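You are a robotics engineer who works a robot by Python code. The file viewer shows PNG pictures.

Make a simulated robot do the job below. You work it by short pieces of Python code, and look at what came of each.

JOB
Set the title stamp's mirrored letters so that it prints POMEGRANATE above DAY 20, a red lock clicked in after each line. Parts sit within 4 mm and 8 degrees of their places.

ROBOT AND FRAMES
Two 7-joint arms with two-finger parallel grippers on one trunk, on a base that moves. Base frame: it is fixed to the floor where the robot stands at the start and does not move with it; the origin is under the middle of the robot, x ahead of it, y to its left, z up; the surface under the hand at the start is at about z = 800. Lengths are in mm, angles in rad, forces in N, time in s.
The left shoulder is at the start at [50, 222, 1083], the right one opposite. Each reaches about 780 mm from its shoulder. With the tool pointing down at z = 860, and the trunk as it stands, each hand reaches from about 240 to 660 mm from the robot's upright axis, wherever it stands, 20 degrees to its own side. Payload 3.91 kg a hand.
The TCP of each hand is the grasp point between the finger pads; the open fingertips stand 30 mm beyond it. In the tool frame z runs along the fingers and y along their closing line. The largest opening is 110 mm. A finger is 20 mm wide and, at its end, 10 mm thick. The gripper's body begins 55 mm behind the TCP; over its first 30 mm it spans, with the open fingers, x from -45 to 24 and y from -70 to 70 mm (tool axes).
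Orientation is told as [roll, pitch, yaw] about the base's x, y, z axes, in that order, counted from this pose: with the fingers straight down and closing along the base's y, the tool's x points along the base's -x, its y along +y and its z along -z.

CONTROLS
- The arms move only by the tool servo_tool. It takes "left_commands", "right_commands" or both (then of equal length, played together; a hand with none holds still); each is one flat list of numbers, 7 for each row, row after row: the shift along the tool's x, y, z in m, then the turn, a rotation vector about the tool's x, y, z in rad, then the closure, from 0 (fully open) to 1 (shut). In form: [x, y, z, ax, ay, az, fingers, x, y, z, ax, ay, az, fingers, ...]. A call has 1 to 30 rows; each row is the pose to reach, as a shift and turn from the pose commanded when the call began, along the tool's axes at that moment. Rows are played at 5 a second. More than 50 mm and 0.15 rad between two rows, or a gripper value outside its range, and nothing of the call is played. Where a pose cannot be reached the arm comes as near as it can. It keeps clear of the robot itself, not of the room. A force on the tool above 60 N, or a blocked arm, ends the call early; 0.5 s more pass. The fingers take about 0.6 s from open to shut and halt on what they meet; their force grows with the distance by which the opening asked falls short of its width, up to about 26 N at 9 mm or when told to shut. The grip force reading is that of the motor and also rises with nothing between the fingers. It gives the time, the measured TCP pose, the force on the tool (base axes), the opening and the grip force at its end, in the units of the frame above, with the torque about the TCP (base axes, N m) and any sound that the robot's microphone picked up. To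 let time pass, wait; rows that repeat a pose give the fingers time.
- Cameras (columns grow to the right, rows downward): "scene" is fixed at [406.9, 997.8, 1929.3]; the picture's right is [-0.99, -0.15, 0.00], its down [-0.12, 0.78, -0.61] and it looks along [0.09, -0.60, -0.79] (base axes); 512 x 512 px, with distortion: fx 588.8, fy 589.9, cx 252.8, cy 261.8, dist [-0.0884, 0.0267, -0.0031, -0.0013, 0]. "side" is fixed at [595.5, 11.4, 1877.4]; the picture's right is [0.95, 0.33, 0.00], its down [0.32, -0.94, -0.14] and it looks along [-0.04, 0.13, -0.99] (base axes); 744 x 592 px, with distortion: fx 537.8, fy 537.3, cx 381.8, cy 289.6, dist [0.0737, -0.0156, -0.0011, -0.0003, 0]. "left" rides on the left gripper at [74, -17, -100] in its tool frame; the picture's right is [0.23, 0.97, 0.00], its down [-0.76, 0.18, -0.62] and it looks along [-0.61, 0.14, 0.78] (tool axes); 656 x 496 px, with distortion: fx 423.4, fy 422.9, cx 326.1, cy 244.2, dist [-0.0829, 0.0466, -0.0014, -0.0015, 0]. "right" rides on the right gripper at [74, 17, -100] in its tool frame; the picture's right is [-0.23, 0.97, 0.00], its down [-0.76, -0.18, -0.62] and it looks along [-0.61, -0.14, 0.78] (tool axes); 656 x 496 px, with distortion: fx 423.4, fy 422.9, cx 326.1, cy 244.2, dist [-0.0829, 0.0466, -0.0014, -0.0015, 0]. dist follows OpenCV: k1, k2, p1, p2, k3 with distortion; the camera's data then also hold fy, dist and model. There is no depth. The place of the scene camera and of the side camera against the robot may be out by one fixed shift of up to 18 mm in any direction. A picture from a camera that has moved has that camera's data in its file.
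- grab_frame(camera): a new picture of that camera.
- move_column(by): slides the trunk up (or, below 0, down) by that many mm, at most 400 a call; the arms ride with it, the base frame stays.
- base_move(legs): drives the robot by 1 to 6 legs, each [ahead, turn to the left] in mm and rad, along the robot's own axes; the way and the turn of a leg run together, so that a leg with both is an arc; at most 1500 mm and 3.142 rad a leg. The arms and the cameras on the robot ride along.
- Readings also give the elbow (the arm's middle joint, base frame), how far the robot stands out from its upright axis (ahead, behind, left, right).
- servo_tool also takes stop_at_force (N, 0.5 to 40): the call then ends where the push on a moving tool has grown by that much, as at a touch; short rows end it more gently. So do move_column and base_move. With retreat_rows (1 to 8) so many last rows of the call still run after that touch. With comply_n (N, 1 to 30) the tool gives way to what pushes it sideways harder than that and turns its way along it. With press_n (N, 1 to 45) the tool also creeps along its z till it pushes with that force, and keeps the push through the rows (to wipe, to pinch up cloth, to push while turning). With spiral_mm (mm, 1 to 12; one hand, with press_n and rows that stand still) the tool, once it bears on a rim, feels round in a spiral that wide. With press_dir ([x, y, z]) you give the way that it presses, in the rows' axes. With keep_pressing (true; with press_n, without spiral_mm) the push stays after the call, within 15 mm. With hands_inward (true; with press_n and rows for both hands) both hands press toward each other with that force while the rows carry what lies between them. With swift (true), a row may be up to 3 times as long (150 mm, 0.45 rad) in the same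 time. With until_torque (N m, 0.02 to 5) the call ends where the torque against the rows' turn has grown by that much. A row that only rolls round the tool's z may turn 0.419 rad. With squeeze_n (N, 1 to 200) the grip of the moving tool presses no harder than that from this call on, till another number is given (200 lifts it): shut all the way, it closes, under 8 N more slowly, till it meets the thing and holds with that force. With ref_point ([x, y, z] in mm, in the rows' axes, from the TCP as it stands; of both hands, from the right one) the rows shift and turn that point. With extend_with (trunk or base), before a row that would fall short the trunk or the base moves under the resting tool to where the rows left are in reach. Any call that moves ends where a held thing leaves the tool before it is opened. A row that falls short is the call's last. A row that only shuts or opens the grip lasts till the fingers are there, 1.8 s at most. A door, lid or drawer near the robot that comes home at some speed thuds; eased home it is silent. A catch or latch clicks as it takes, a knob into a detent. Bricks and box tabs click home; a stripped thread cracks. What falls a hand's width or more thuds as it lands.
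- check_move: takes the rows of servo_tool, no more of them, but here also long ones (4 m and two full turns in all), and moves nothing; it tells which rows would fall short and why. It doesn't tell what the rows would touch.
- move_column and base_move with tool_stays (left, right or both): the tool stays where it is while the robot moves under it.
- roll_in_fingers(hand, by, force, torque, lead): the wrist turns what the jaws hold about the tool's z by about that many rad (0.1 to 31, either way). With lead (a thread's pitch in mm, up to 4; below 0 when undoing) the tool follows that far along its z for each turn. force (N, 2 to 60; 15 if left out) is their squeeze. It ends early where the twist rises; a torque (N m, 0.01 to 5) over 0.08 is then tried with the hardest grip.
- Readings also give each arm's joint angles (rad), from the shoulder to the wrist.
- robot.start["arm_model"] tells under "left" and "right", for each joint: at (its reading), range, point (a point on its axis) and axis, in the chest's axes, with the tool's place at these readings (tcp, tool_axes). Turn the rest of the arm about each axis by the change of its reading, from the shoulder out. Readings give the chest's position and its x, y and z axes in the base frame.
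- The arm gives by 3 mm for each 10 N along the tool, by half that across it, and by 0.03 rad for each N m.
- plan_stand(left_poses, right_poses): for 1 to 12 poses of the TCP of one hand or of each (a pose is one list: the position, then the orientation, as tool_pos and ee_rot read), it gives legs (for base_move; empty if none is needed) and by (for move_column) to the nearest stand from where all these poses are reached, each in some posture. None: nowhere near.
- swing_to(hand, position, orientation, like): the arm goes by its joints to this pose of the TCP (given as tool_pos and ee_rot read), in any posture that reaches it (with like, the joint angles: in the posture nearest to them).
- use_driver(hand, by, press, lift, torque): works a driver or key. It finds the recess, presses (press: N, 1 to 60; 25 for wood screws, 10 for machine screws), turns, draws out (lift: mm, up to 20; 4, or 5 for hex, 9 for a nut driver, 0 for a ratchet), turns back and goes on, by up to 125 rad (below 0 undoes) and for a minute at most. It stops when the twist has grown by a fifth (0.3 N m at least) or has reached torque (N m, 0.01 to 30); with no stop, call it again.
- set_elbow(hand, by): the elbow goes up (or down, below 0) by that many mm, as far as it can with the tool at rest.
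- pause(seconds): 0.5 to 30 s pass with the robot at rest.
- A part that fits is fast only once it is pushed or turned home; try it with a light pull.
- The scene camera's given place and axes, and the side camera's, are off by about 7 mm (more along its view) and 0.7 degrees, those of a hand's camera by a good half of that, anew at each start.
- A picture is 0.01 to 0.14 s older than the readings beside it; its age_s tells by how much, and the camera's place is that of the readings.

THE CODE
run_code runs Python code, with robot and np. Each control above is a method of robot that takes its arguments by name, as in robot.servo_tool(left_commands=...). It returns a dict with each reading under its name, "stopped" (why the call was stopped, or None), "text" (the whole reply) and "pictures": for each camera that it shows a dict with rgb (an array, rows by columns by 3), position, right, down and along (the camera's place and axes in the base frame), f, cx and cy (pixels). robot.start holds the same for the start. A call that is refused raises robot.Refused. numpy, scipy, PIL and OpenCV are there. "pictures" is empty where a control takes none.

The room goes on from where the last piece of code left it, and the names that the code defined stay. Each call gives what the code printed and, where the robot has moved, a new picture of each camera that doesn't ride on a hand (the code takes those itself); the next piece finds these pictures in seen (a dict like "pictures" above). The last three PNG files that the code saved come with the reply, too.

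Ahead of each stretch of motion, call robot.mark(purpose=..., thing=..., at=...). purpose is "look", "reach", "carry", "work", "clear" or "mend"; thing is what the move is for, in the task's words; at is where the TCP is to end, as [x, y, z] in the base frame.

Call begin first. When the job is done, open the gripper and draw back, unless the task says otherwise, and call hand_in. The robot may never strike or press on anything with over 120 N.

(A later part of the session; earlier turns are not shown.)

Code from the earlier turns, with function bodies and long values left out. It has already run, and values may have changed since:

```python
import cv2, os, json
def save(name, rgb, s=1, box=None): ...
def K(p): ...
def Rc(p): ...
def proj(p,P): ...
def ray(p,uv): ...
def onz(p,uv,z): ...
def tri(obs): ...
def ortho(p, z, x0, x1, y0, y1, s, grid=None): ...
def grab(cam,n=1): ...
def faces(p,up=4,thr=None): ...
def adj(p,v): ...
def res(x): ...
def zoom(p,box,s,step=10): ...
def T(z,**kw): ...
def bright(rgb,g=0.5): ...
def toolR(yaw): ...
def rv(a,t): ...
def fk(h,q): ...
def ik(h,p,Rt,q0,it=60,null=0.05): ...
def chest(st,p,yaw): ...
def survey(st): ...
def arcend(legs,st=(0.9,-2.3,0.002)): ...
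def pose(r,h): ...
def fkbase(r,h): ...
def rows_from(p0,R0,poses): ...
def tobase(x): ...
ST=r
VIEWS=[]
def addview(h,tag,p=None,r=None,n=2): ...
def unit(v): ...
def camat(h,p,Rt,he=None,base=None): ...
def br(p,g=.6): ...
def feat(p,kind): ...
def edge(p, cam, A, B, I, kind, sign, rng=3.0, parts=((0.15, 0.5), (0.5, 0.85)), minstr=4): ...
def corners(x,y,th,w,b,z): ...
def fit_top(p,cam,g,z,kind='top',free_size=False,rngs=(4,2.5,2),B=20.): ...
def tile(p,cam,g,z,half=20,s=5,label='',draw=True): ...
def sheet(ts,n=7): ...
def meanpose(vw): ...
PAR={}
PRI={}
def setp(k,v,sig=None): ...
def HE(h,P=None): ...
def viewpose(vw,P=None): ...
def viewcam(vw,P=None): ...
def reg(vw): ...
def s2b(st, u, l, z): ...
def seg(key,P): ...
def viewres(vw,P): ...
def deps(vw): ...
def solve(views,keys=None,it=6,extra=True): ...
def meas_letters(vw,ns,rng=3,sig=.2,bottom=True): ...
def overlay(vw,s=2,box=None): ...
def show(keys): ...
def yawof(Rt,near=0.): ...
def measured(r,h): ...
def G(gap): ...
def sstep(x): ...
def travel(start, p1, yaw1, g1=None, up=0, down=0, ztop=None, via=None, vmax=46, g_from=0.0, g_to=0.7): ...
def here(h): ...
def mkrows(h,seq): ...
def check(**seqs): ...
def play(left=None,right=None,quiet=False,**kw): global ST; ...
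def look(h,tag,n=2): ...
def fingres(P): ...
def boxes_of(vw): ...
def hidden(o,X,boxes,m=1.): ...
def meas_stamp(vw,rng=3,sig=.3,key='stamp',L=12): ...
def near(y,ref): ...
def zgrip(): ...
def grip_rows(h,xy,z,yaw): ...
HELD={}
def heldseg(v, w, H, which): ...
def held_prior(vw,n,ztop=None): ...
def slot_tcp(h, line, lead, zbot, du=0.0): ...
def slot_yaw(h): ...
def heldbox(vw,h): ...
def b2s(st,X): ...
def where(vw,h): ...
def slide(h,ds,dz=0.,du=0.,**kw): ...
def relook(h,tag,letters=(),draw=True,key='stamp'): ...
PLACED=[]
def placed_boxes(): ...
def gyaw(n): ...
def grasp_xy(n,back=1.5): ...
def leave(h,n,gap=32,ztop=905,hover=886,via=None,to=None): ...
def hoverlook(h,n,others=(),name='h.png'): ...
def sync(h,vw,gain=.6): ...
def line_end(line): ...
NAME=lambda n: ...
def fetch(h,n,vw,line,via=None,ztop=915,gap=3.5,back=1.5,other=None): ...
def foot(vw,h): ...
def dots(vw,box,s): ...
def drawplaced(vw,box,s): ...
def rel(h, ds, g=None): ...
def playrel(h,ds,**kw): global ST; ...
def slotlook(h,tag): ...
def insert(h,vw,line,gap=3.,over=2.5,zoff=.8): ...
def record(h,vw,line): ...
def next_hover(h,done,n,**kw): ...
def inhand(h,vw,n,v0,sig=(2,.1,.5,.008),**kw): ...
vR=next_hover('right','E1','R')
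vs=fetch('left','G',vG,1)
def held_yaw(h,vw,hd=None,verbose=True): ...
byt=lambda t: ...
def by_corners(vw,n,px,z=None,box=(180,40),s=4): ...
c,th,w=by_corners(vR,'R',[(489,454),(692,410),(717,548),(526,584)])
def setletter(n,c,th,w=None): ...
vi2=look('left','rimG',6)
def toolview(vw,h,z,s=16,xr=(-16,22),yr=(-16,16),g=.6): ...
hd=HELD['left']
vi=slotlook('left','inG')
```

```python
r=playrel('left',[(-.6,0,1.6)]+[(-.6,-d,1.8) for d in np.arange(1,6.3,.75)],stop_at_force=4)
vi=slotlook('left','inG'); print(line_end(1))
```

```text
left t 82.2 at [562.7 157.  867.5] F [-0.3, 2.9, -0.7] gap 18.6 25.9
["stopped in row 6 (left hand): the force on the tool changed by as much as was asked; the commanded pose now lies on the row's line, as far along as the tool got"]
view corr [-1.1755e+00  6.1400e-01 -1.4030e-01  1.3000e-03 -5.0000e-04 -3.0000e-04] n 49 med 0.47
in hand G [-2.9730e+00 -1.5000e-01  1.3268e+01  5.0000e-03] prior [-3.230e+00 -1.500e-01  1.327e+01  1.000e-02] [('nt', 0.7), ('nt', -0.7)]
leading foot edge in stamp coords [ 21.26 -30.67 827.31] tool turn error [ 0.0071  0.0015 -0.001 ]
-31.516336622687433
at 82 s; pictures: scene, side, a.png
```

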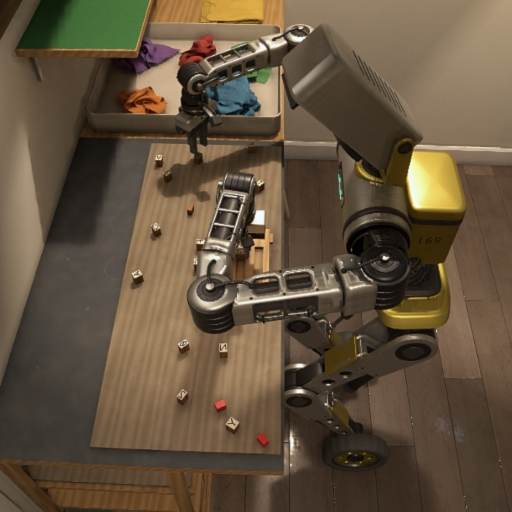

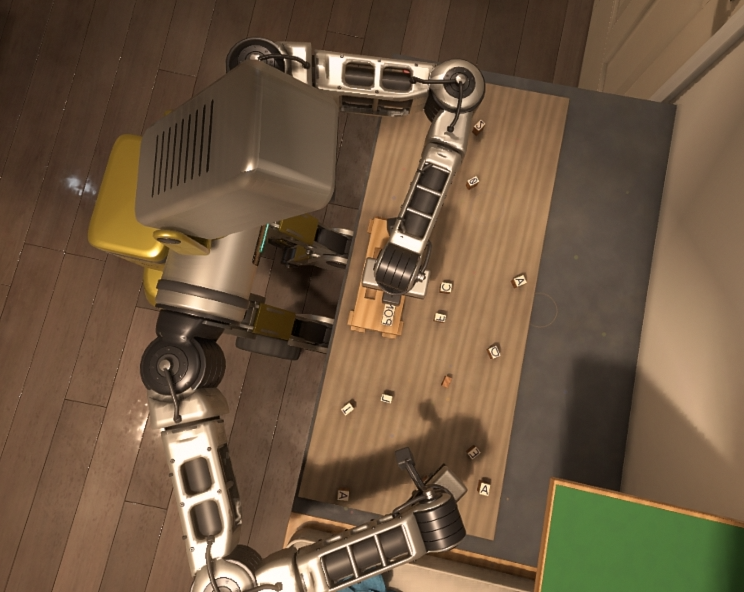

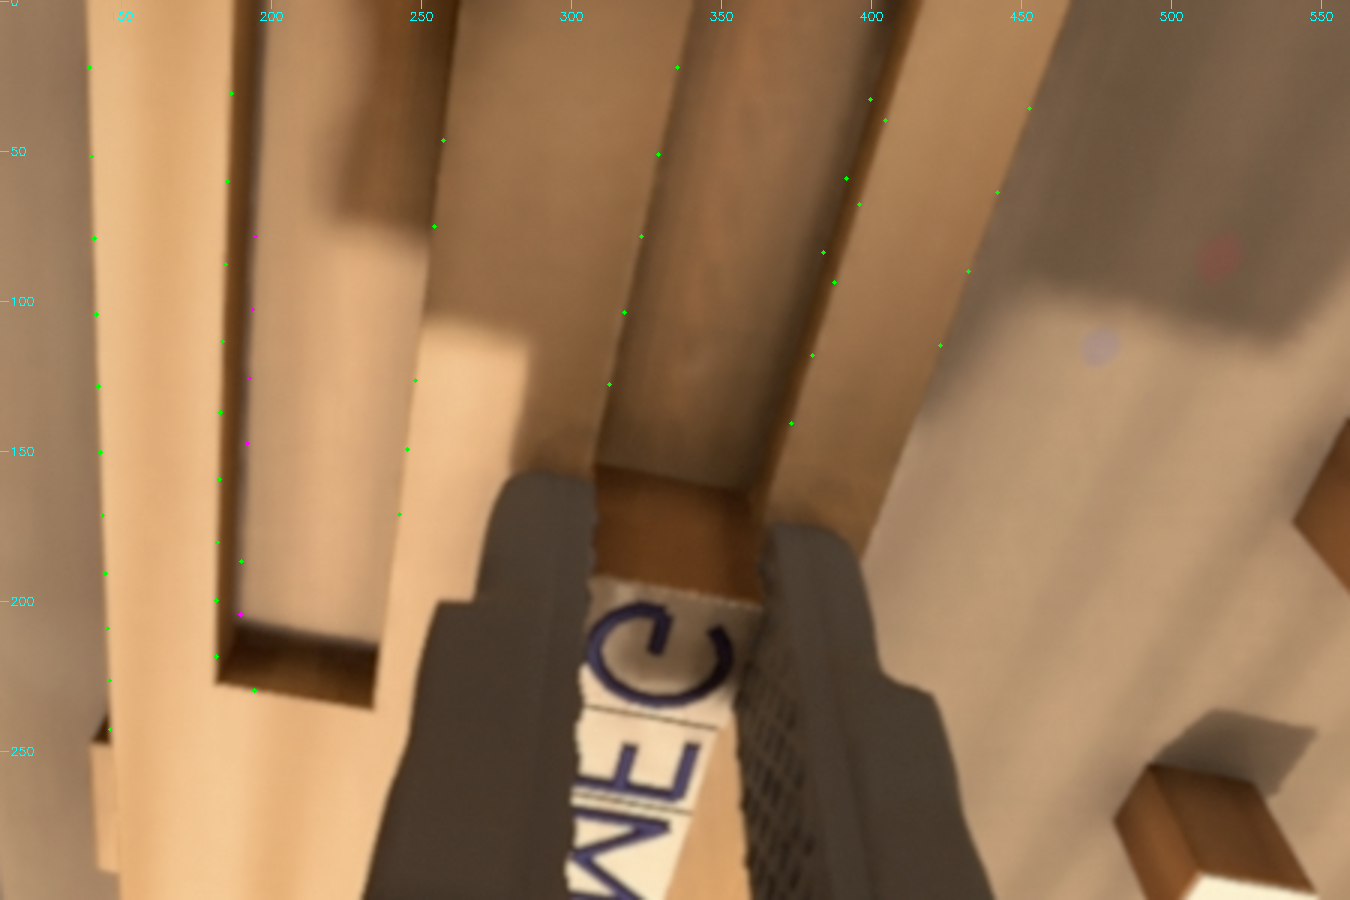

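```python
def relook(h,tag,letters=(),draw=True):
    vw=look(h,tag); PRI['stamp']=(PAR['stamp'].copy(),np.array([.4,.4,.002]))
    vw['boxes']=([heldbox(vw,h)] if HELD.get(h) else [])+placed_boxes()
    for rng in (6,4,2.5):
        meas_stamp(vw,rng,sig=.4,L=8); vw['E']=[e for e in vw['E'] if e[0][0]!='fl']
        sd=solve([vw],keys={'v%d'%vw['id'],'stamp'},extra=False,it=4)
    rr=viewres(vw,PAR); print('view corr',PAR['v%d'%vw['id']].round(3),'stamp',PAR['stamp'].round(3),'n',len(rr),'ends',sum(e[0][2]%2 for e in vw['E']),'med',np.median(np.abs(rr)).round(2))
    if draw: save('a.png',overlay(vw,3,(110,0,560,300)))
    return vw
HELD['left']['v'][0]=-3.3
record('left',vi,1)
vN=next_hover('left','G','N')
vs=fetch('right','R',vR,1); print(line_end(1))
```

```text
('G', 1, -30.7455771885983, np.float64(16.519217927275285), np.float64(26.63110199063692))
left t 85.4 at [558.8 404.4 883.3] off [-0.4 -0.2 -2.7] [-0.008  0.002 -0.   ] F [-0.6, 0.5, 0.0] gap 30.9 0.0 q [ 1.46  1.14 -1.48  2.24  1.53 -1.58 -1.94]
["left joints allow a turn about the tool's z of: [1.047, -4.887]"]
N moved [-0.32   0.381  0.033] w [15.79] view [ 0.213 -0.234  0.062 -0.    -0.    -0.   ] res [-0.4  0.3  0.3 -0.8  1.1  1.1 -0.2  0.2] cmd err [-0.6 -0.9 -2.2]
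right t 86.7 at [ 732.2 -166.2  853.2] off [-1.5  0.2 -0.9] [-0.006  0.001  0.   ] F [0.7, 0.3, 1.0] gap 18.8 26.3 q [ 1.59  1.14 -1.72  1.69 -1.58  1.44 -2.  ]
["right joints allow a turn about the tool's z of: [4.887, -0.873]"]
in hand R [-4.8080e+00  7.5000e-02  1.3135e+01 -5.0000e-03] prior [-5.39  0.1  13.    0.  ] [('nt', -0.8), ('nt', 0.4), ('nb', 0.4), ('ft', 0.1), ('ft', 0.1), ('s-', 0.3), ('s+', 1.3)]
finger set back by 2.51
right t 89.8 at [558.4 179.4 881.2] off [ 0.2  0.5 -1.9] [-0.005 -0.001 -0.   ] F [0.3, 0.4, 0.3] gap 18.9 26.1 q [ 1.66  0.24 -1.69  1.99 -1.53  1.45  0.16]
["right joints allow a turn about the tool's z of: [2.793, -3.142]"]
view corr [-0.218 -0.033 -0.293  0.    -0.     0.   ] stamp [5.37844e+02 1.74526e+02 1.30000e-01] n 40 ends 2 med 0.08
in hand R [-4.8870e+00  1.0000e-01  1.3135e+01 -5.0000e-03] prior [-4.810e+00  1.000e-01  1.314e+01 -1.000e-02] [('nt', 0.2), ('nt', -0.2)]
leading foot edge in stamp coords [ 20.73 -10.22 840.86] tool turn error [-0.005  -0.0015  0.0002]
-14.226359261323015
at 90 s; pictures: scene, side, h.png, a.png
```

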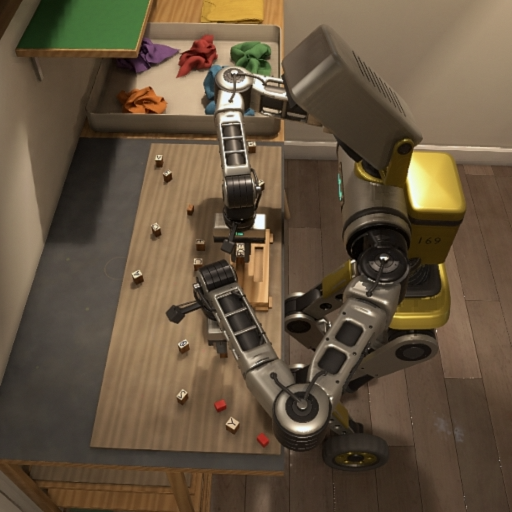

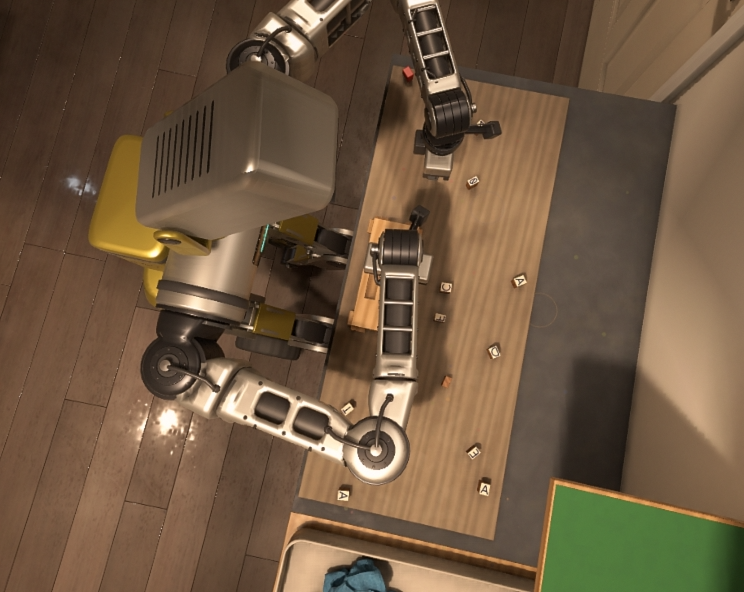

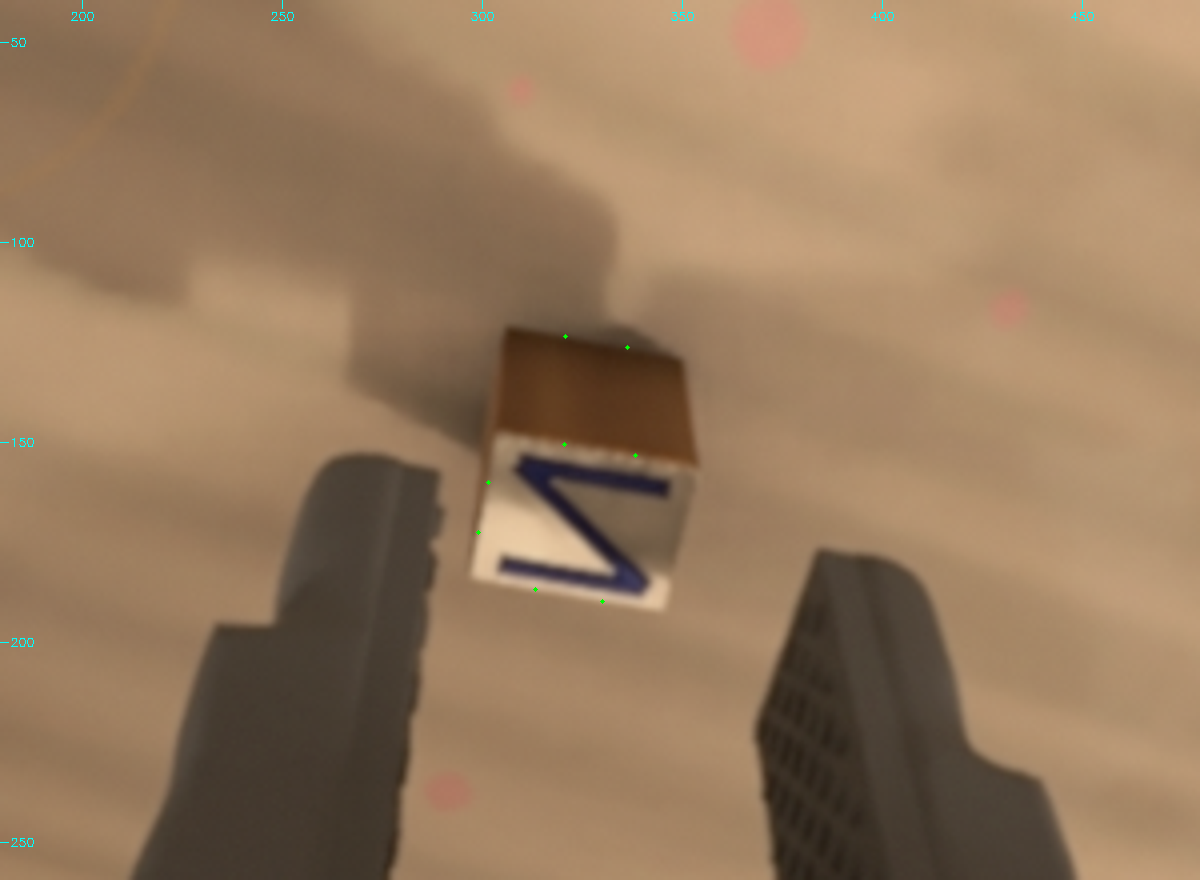

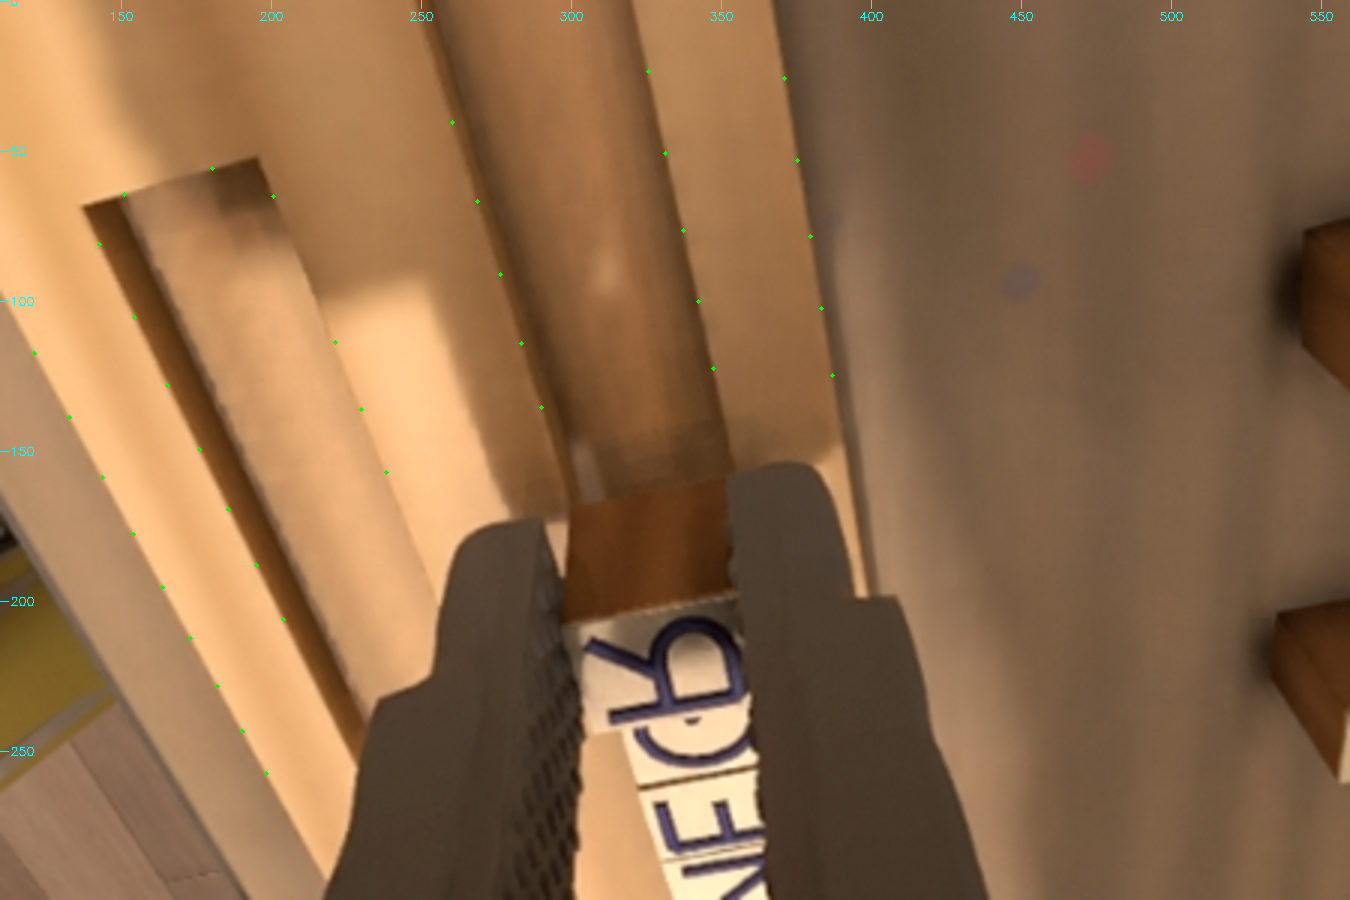

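```python
def insert(h,vw,line,gap=3.,over=4.2,zoff=.5,du=0.):
    f=foot(vw,h); u=PAR['sd'][4]*(1 if line==1 else -1)+du; lead=line_end(line); zt,zf=PAR['sd'][:2]
    if gap is None: gap=float(np.clip(f[1]-lead,2.5,4))
    zs=[z for z in (zt+3,zt+1,zt-1,zt-3,zt-6.5,zf+zoff+.3) if z<f[2]]
    tg=[(u,lead+gap,z) for z in zs]+[(u,lead+d,zf+zoff) for d in np.arange(gap-1.3,-over-.01,-.8)]
    robot.mark(purpose='carry',thing=NAME(HELD[h]['n']),at=[float(a) for a in slot_tcp(h,line,lead,zf)])
    playrel(h,[np.array(t)-f for t in tg],stop_at_force=4.5)
    vw=slotlook(h,'in'+HELD[h]['n']); print('wanted',round(u,2),round(lead,2),round(zf,2)); return vw
vi=insert('right',vs,1,gap=None)
```

```text
right t 93.5 at [558.7 175.5 868.9] F [0.3, 2.4, -0.1] gap 18.9 26.1
["stopped in row 15 (right hand): the force on the tool changed by as much as was asked; the commanded pose now lies on the row's line, as far along as the tool got"]
view corr [-0.031 -0.265 -0.043 -0.    -0.    -0.   ] stamp [5.37864e+02 1.74696e+02 1.30000e-01] n 42 ends 2 med 0.12
in hand R [-4.8830e+00  1.0000e-01  1.3135e+01 -5.0000e-03] prior [-4.810e+00  1.000e-01  1.314e+01 -1.000e-02] [('nt', 0.5), ('nt', -0.5)]
leading foot edge in stamp coords [ 20.84 -14.5  828.88] tool turn error [-0.0015 -0.0021  0.0023]
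wanted 21.0 -14.23 827.52
at 94 s; pictures: scene, side, a.png
```

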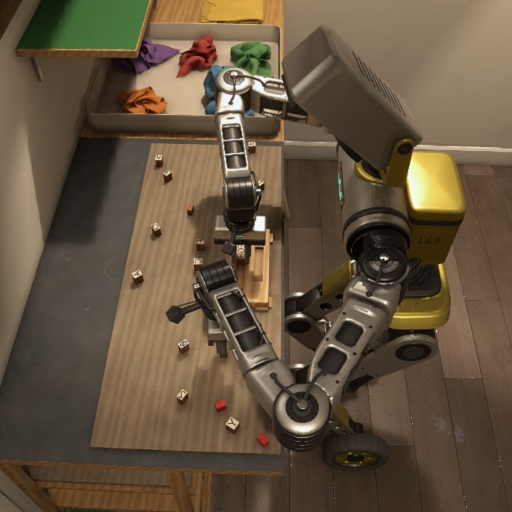

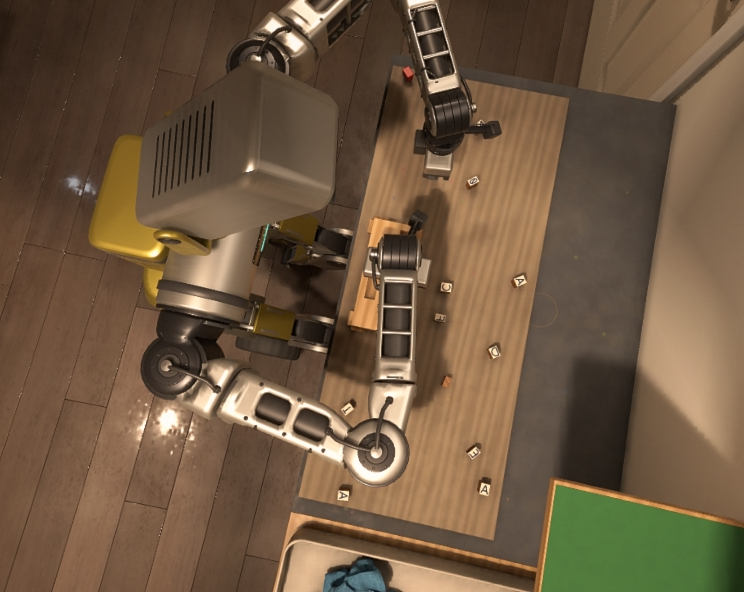

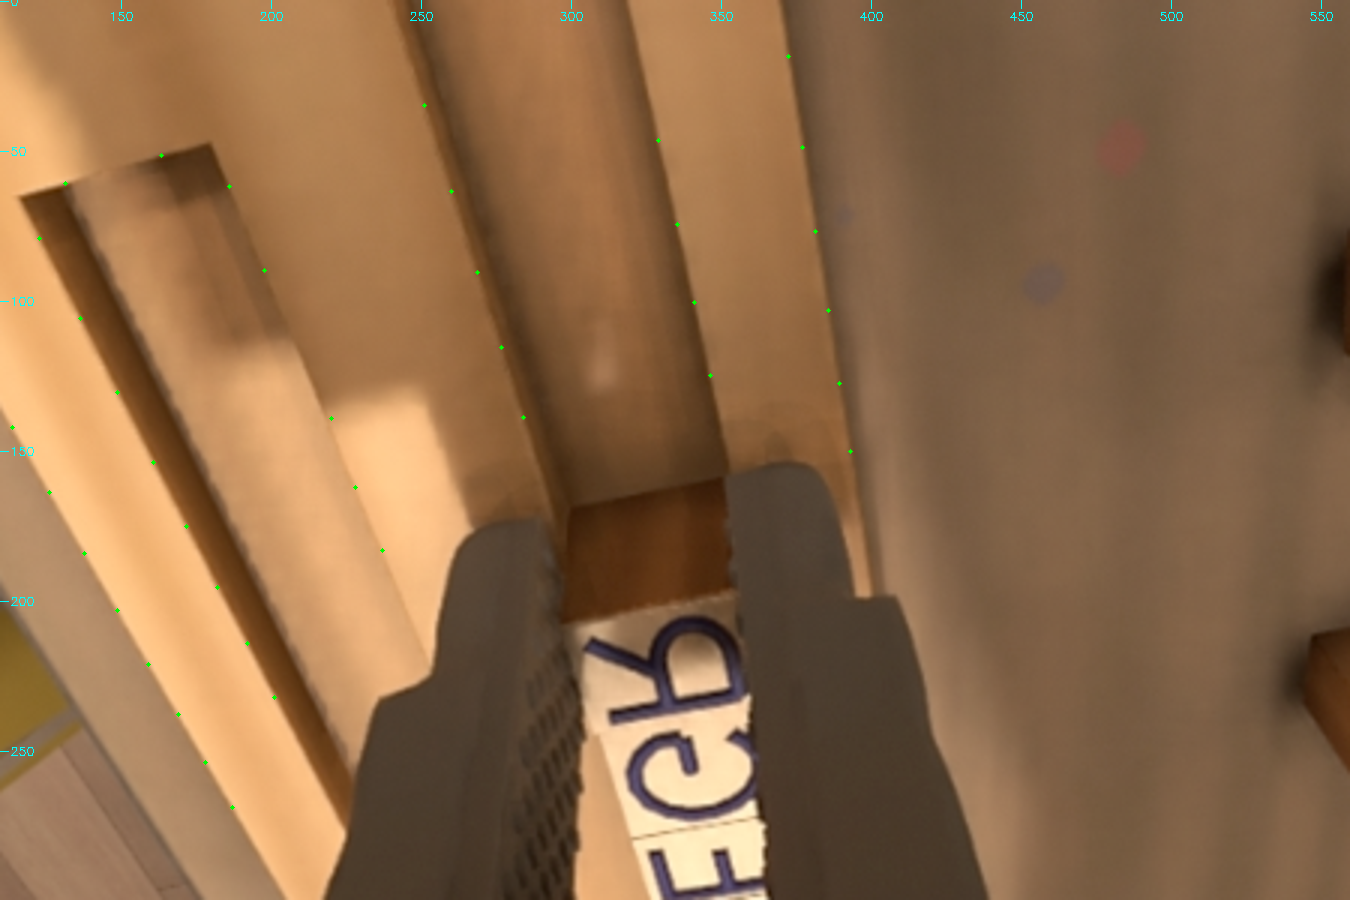

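```python
record('right',vi,1)
vA=next_hover('right','R','A3')
```

```text
('R', 1, -14.50183147683572, np.float64(14.8), np.float64(26.63110199063692))
right t 96.5 at [ 597.5 -233.2  887.3] off [-1.2 -1.5  1.3] [-0.004  0.002 -0.   ] F [-0.7, 0.1, 0.1] gap 32.4 0.0 q [ 1.65  1.67 -1.66  2.16 -1.59  1.57 -1.21]
["right joints allow a turn about the tool's z of: [4.189, -1.745]"]
A3 moved [-0.336 -0.072 -0.005] w [16.34] view [ 0.214  0.047  0.424  0.    -0.     0.   ] res [-0.   2.2 -0.1  0.5  0.5  0.2 -0.6  0.8  0.3] cmd err [-1.  -1.3  1.3]
at 97 s; pictures: scene, side, h.png
```

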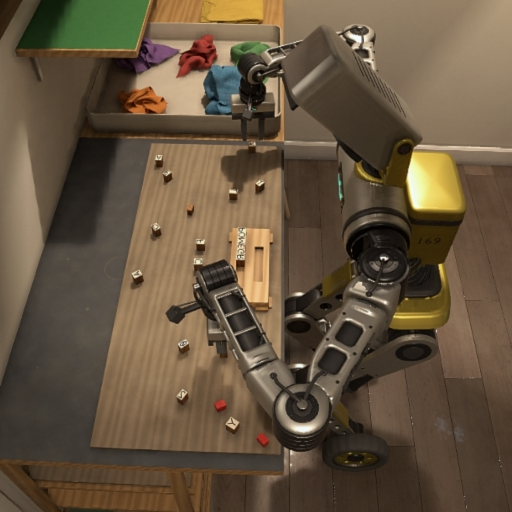

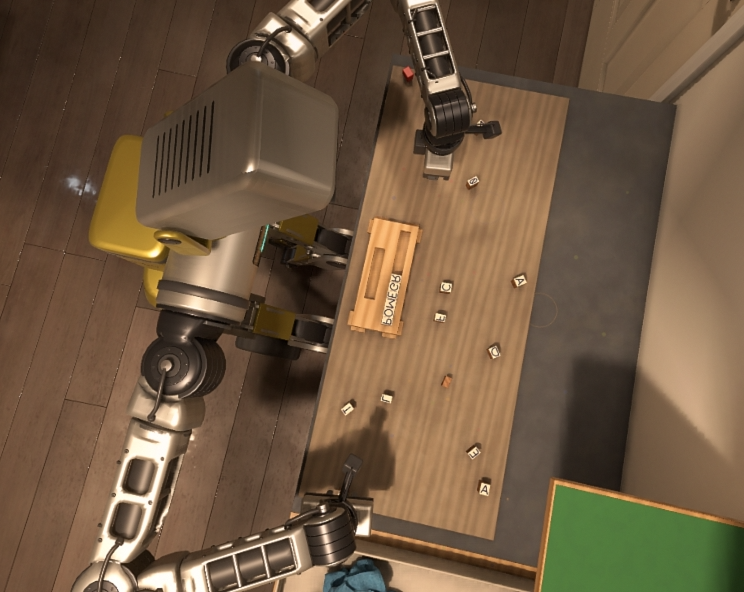

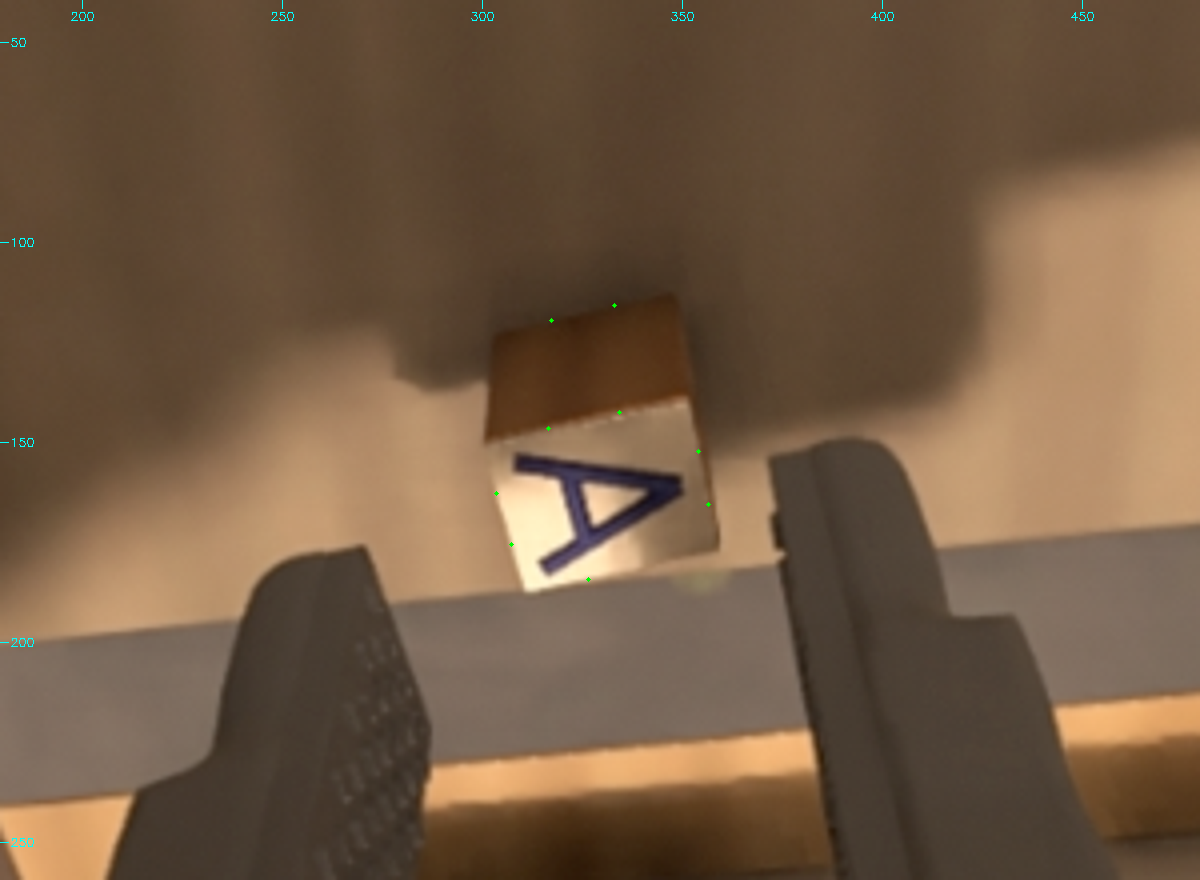

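```python
def clearance(h,sq):
    # least height of the held piece's foot over any set piece that it passes over
    hd=HELD[h]; pts=[here(h)]+sq; m=99
    for a,b in zip(pts[:-1],pts[1:]):
        for t in np.linspace(0,1,20):
            p=a[0]+t*(b[0]-a[0]); c=b2s(PAR['stamp'],p+toolR(a[1]+t*(b[1]-a[1]))@(hd['v'][:3]+[0,0,hd['H']]))
            for n,line,lead,w,H in PLACED:
                if abs(c[0]-PAR['sd'][4]*(1 if line==1 else -1))<24 and lead-hd['w']/2-2<c[1]<lead+w+hd['w']/2+1: m=min(m,c[2]-PAR['sd'][1]-H-1)
    return m
def fetch(h,n,vw,line,via=None,ztop=920,gap=3.5,back=1.5):
    sync(h,vw); xy=grasp_xy(n,back); z=zgrip(); yw=gyaw(n)
    robot.mark(purpose='reach',thing=NAME(n),at=[*map(float,xy),float(z)])
    r=play(**{h:grip_rows(h,xy,z,yw)})
    if not 17.5<r[h+'_finger_gap']<20.5: raise RuntimeError('grip')
    vg=look(h,'grip'+n,1); w=PAR['w'+n[0]][0]
    v=inhand(h,vg,n,held_prior(vg,n)); HELD[h]=dict(n=n,v=v,w=w,H=PAR['z'][0]-PAR['z'][1])
    print('finger set back by',round(-(v[0]-w/2)-9.7,2))
    return carry(h,line,via,ztop,gap)
def carry(h,line,via=None,ztop=920,gap=3.5,down=20):
    lead=line_end(line); n=HELD[h]['n']
    sq=travel(here(h),slot_tcp(h,line,lead+gap,PAR['sd'][0]+6.5),slot_yaw(h),up=32,down=down,ztop=ztop,via=via)
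    c=robot.check_move(**{h+'_commands':mkrows(h,sq[:30])})['text']; cl=clearance(h,sq); print('clearance',round(cl,1))
    if 'every row' not in c or cl<5: print(c); raise RuntimeError('path')
    robot.mark(purpose='carry',thing=NAME(n),at=[float(a) for a in slot_tcp(h,line,lead,PAR['sd'][1])])
    play(**{h:sq})
    return slotlook(h,'slot'+n)
def sane(h,vw,line):
    f=foot(vw,h); u=PAR['sd'][4]*(1 if line==1 else -1); rr=np.abs(viewres(vw,PAR))
    ok=abs(f[0]-u)<3 and 1.2<f[1]-line_end(line)<7.5 and 839.5<f[2]<848 and len(rr)>20 and np.median(rr)<.6
    print('sane',ok); return ok
ZO={'left':.6,'right':0.}
vs=fetch('right','A3',vA,1); os.replace('a.png','hover.png')
if sane('right',vs,1): vi=insert('right',vs,1,gap=None,zoff=ZO['right'])
```

```text
right t 97.9 at [ 598.  -232.4  854.1] off [-0.5 -0.5 -0. ] [-0.001  0.002 -0.005] F [-0.2, -1.0, 0.3] gap 18.8 26.0 q [ 1.57  1.66 -1.71  2.15 -1.65  1.46 -1.2 ]
["right joints allow a turn about the tool's z of: [4.189, -1.745]"]
in hand A3 [-2.7770e+00  8.8000e-02  1.3216e+01 -7.0000e-03] prior [-3.01  0.1  13.29  0.  ] [('nt', -0.0), ('nt', -0.4), ('nb', 0.3), ('nb', 0.3), ('ft', -0.3), ('ft', -0.1), ('s-', -1.3), ('s+', -0.6)]
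finger set back by 1.25
clearance 4.6
every row is in reach
Traceback (most recent call last):
  File "code46", line 33, in <module>
    vs=fetch('right','A3',vA,1); os.replace('a.png','hover.png')
  File "code46", line 19, in fetch
    return carry(h,line,via,ztop,gap)
  File "code46", line 24, in carry
    if 'every row' not in c or cl<5: print(c); raise RuntimeError('path')
                                               ^^^^^^^^^^^^^^^^^^^^^^^^^^
RuntimeError: path
at 98 s; pictures: scene, side
```

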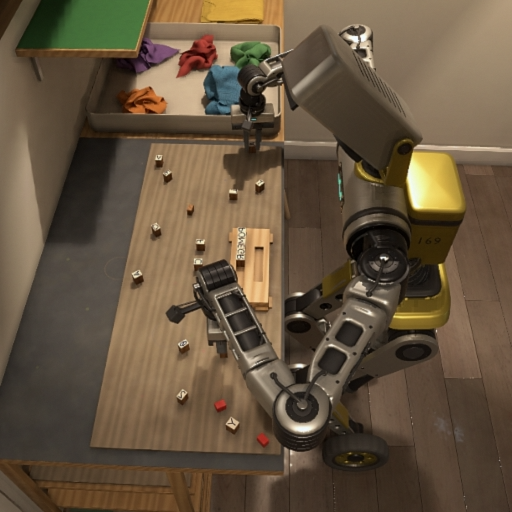

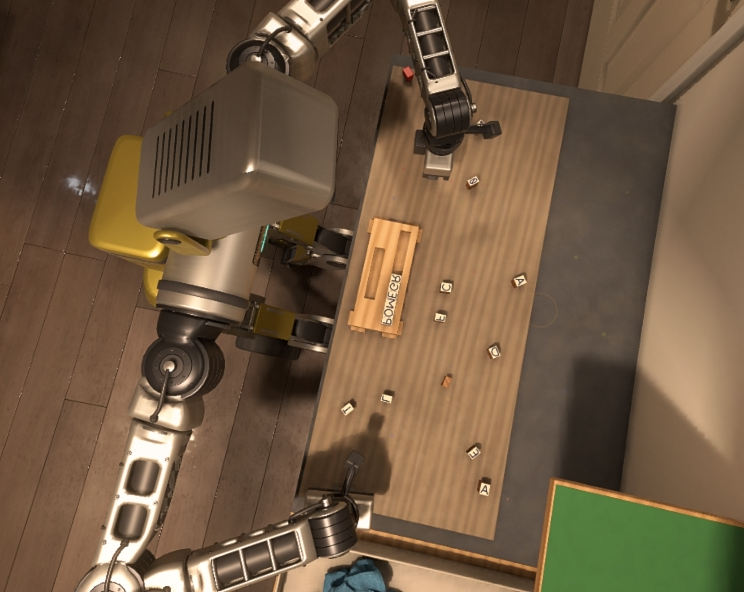

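```python
def carry(h,line,via=None,ztop=920,gap=3.5,hover=6.5):
    lead=line_end(line); n=HELD[h]['n']
    for down in (18,21,24,27,30,34,38):
        sq=travel(here(h),slot_tcp(h,line,lead+gap,PAR['sd'][0]+hover),slot_yaw(h),up=32,down=down,ztop=ztop,via=via); cl=clearance(h,sq)
        if cl>=8: break
    c=robot.check_move(**{h+'_commands':mkrows(h,sq[:30])})['text']; print('clearance',round(cl,1),'down',down)
    if 'every row' not in c or cl<5: print(c); raise RuntimeError('path')
    robot.mark(purpose='carry',thing=NAME(n),at=[float(a) for a in slot_tcp(h,line,lead,PAR['sd'][1])])
    play(**{h:sq})
    return slotlook(h,'slot'+n)
vs=carry('right',1)
if sane('right',vs,1): vi=insert('right',vs,1,gap=None,zoff=ZO['right'])
```

```text
clearance 14.9 down 34
right t 101.1 at [558.3 192.7 883.3] off [ 1.6  0.5 -0.3] [-0.001  0.003 -0.005] F [-0.1, 1.2, 0.0] gap 18.8 26.0 q [ 1.68  0.19 -1.7   1.94 -1.5   1.44  0.16]
["right joints allow a turn about the tool's z of: [2.793, -3.142]"]
view corr [ 0.042  0.202 -0.006  0.    -0.    -0.   ] stamp [5.37837e+02 1.74567e+02 1.31000e-01] n 38 ends 1 med 0.16
in hand A3 [-2.7240e+00  1.0000e-01  1.3216e+01 -7.0000e-03] prior [-2.780e+00  1.000e-01  1.322e+01 -1.000e-02] [('nt', 0.5), ('nt', -0.5)]
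leading foot edge in stamp coords [ 22.37   4.73 843.54] tool turn error [-0.0006  0.0029 -0.0043]
sane True
right t 104.6 at [557.3 187.8 867.2] F [-0.9, 2.3, 0.0] gap 18.8 25.9
["stopped in row 15 (right hand): the force on the tool changed by as much as was asked; the commanded pose now lies on the row's line, as far along as the tool got"]
view corr [-0.295  0.098 -0.284  0.    -0.     0.   ] stamp [5.38026e+02 1.74504e+02 1.30000e-01] n 37 ends 2 med 0.08
in hand A3 [-2.7310e+00  1.0000e-01  1.3216e+01 -7.0000e-03] prior [-2.780e+00  1.000e-01  1.322e+01 -1.000e-02] [('nt', 0.6), ('nt', -0.6)]
leading foot edge in stamp coords [2.0610e+01 2.8000e-01 8.2749e+02] tool turn error [ 0.0062  0.0021 -0.0029]
wanted 21.0 0.3 827.52
at 105 s; pictures: scene, side, a.png
```

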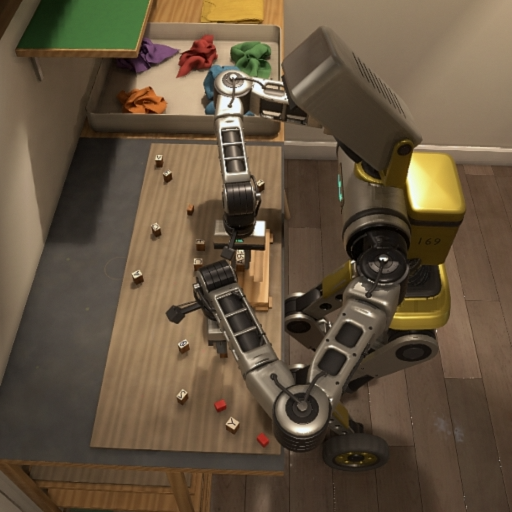

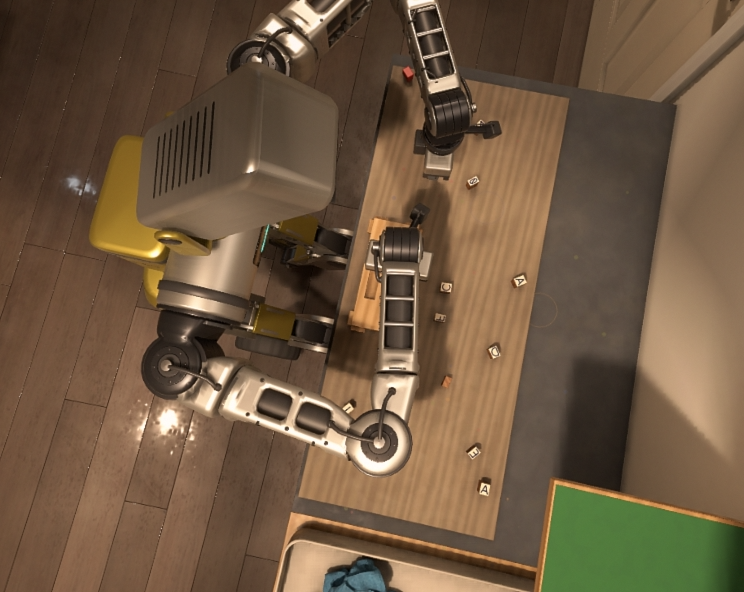

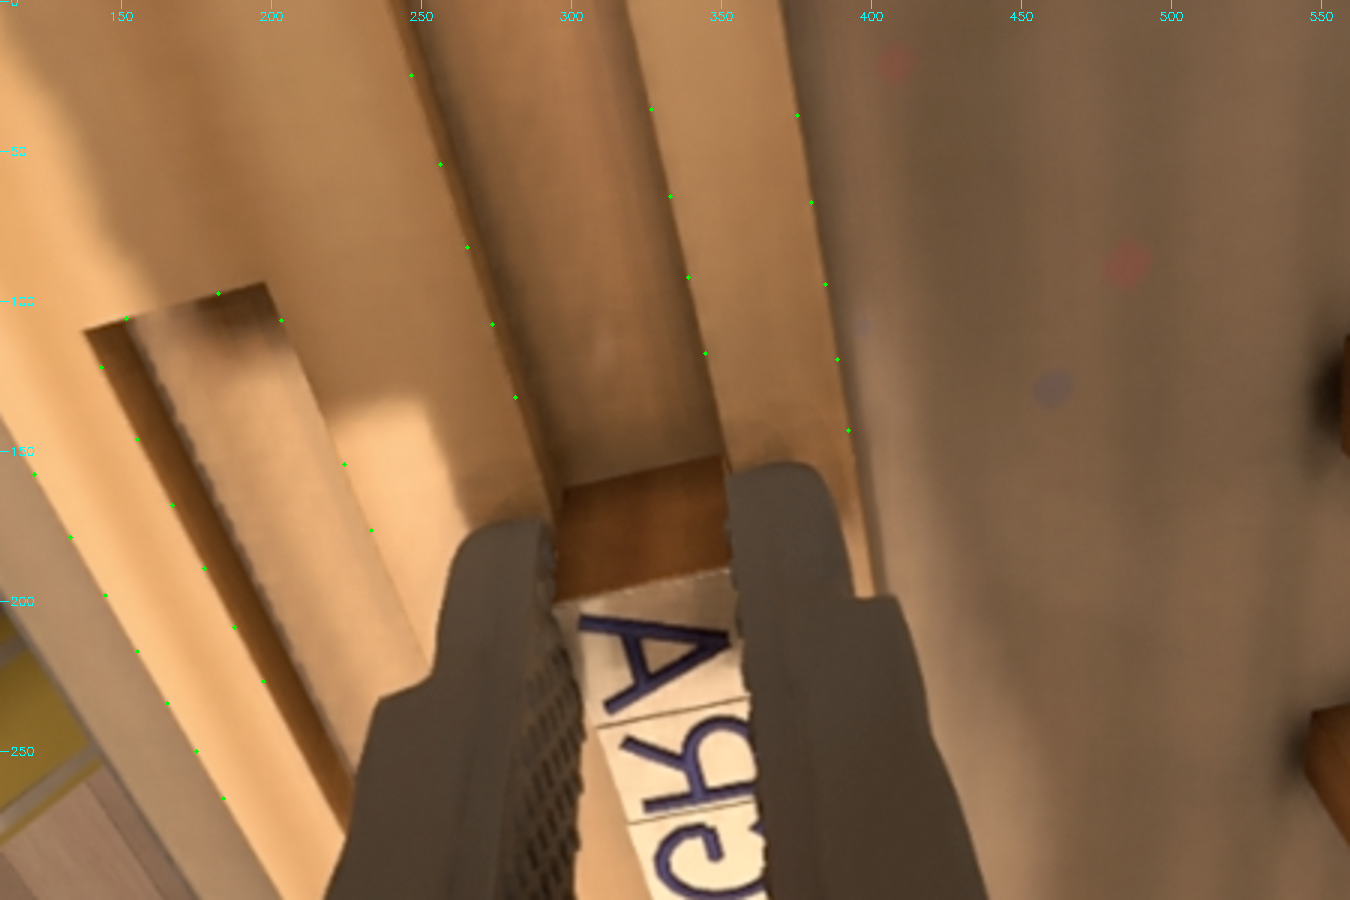

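```python
record('right',vi,1); PAR['wA'][:]=16.0
vA=next_hover('right','A3','A2',ztop=902)
vs=fetch('left','N',vN,1)
if sane('left',vs,1): vi=insert('left',vs,1,gap=None,zoff=ZO['left'],over=4.8)
```

```text
('A3', 1, 0.27965009854745526, np.float64(16.342154412328153), np.float64(26.63110199063692))
right t 108.0 at [ 834.8 -140.2  887.5] off [-0.3 -0.4  1.5] [-0.003  0.004  0.001] F [-0.4, 0.2, 0.2] gap 32.2 0.1 q [ 1.62  0.78 -1.66  1.14 -1.52  1.54 -2.76]
["right joints allow a turn about the tool's z of: [5.76, -0.175]"]
A2 moved [-0.005  0.007 -0.   ] w [16.05] view [ 0.42  -0.392  0.042 -0.    -0.    -0.   ] res [-0.6  0.1  0.  -0.1 -0.3  0.  -0.2 -0.1 -0. ] cmd err [ 0.1 -0.8  1.5]
left t 109.5 at [559.1 404.6 854.5] off [-0.1 -0.6  0.4] [0.001 0.002 0.005] F [-0.7, 0.0, 0.4] gap 19.0 26.3 q [ 1.4   1.13 -1.51  2.23  1.45 -1.54 -1.9 ]
["left joints allow a turn about the tool's z of: [1.047, -4.887]"]
in hand N [-3.0250e+00 -1.2000e-01  1.4345e+01 -1.1000e-02] prior [-2.85 -0.15 14.31  0.  ] [('nt', -0.3), ('nt', 0.1), ('nb', 0.5), ('nb', 0.6), ('ft', 1.1), ('ft', 1.1), ('s-', -0.1), ('s+', -1.4)]
finger set back by 1.22
clearance 99 down 18
left t 112.8 at [554.3 208.3 886.9] off [-0.6 -0.1  2.1] [-0.005 -0.002  0.002] F [0.4, 0.8, 0.2] gap 18.9 26.3 q [ 1.53  0.44 -1.54  2.13  1.54 -1.6   0.14]
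["left joints allow a turn about the tool's z of: [3.142, -2.793]"]
view corr [ 0.111  0.089 -0.477  0.    -0.001  0.001] stamp [5.37955e+02 1.74447e+02 1.29000e-01] n 40 ends 2 med 0.28
in hand N [-3.0400e+00 -1.5000e-01  1.4345e+01 -1.1000e-02] prior [-3.020e+00 -1.500e-01  1.434e+01 -1.000e-02] [('nt', 0.4), ('nt', -0.4)]
leading foot edge in stamp coords [ 20.87  19.59 845.37] tool turn error [-0.0046 -0.0026  0.003 ]
sane True
left t 116.4 at [555.7 203.7 868.9] F [-1.1, 3.2, 0.2] gap 18.9 26.2
["stopped in row 15 (left hand): the force on the tool changed by as much as was asked; the commanded pose now lies on the row's line, as far along as the tool got"]
view corr [-0.349  0.202 -0.681  0.    -0.001 -0.   ] stamp [5.38178e+02 1.74317e+02 1.30000e-01] n 36 ends 2 med 0.31
in hand N [-3.0580e+00 -1.5000e-01  1.4345e+01 -1.1000e-02] prior [-3.020e+00 -1.500e-01  1.434e+01 -1.000e-02] [('nt', 0.4), ('nt', -0.4)]
leading foot edge in stamp coords [ 20.95  15.78 827.3 ] tool turn error [ 0.0012 -0.0003  0.0024]
wanted 21.0 16.62 827.52
at 116 s; pictures: scene, side, h.png, a.png
```

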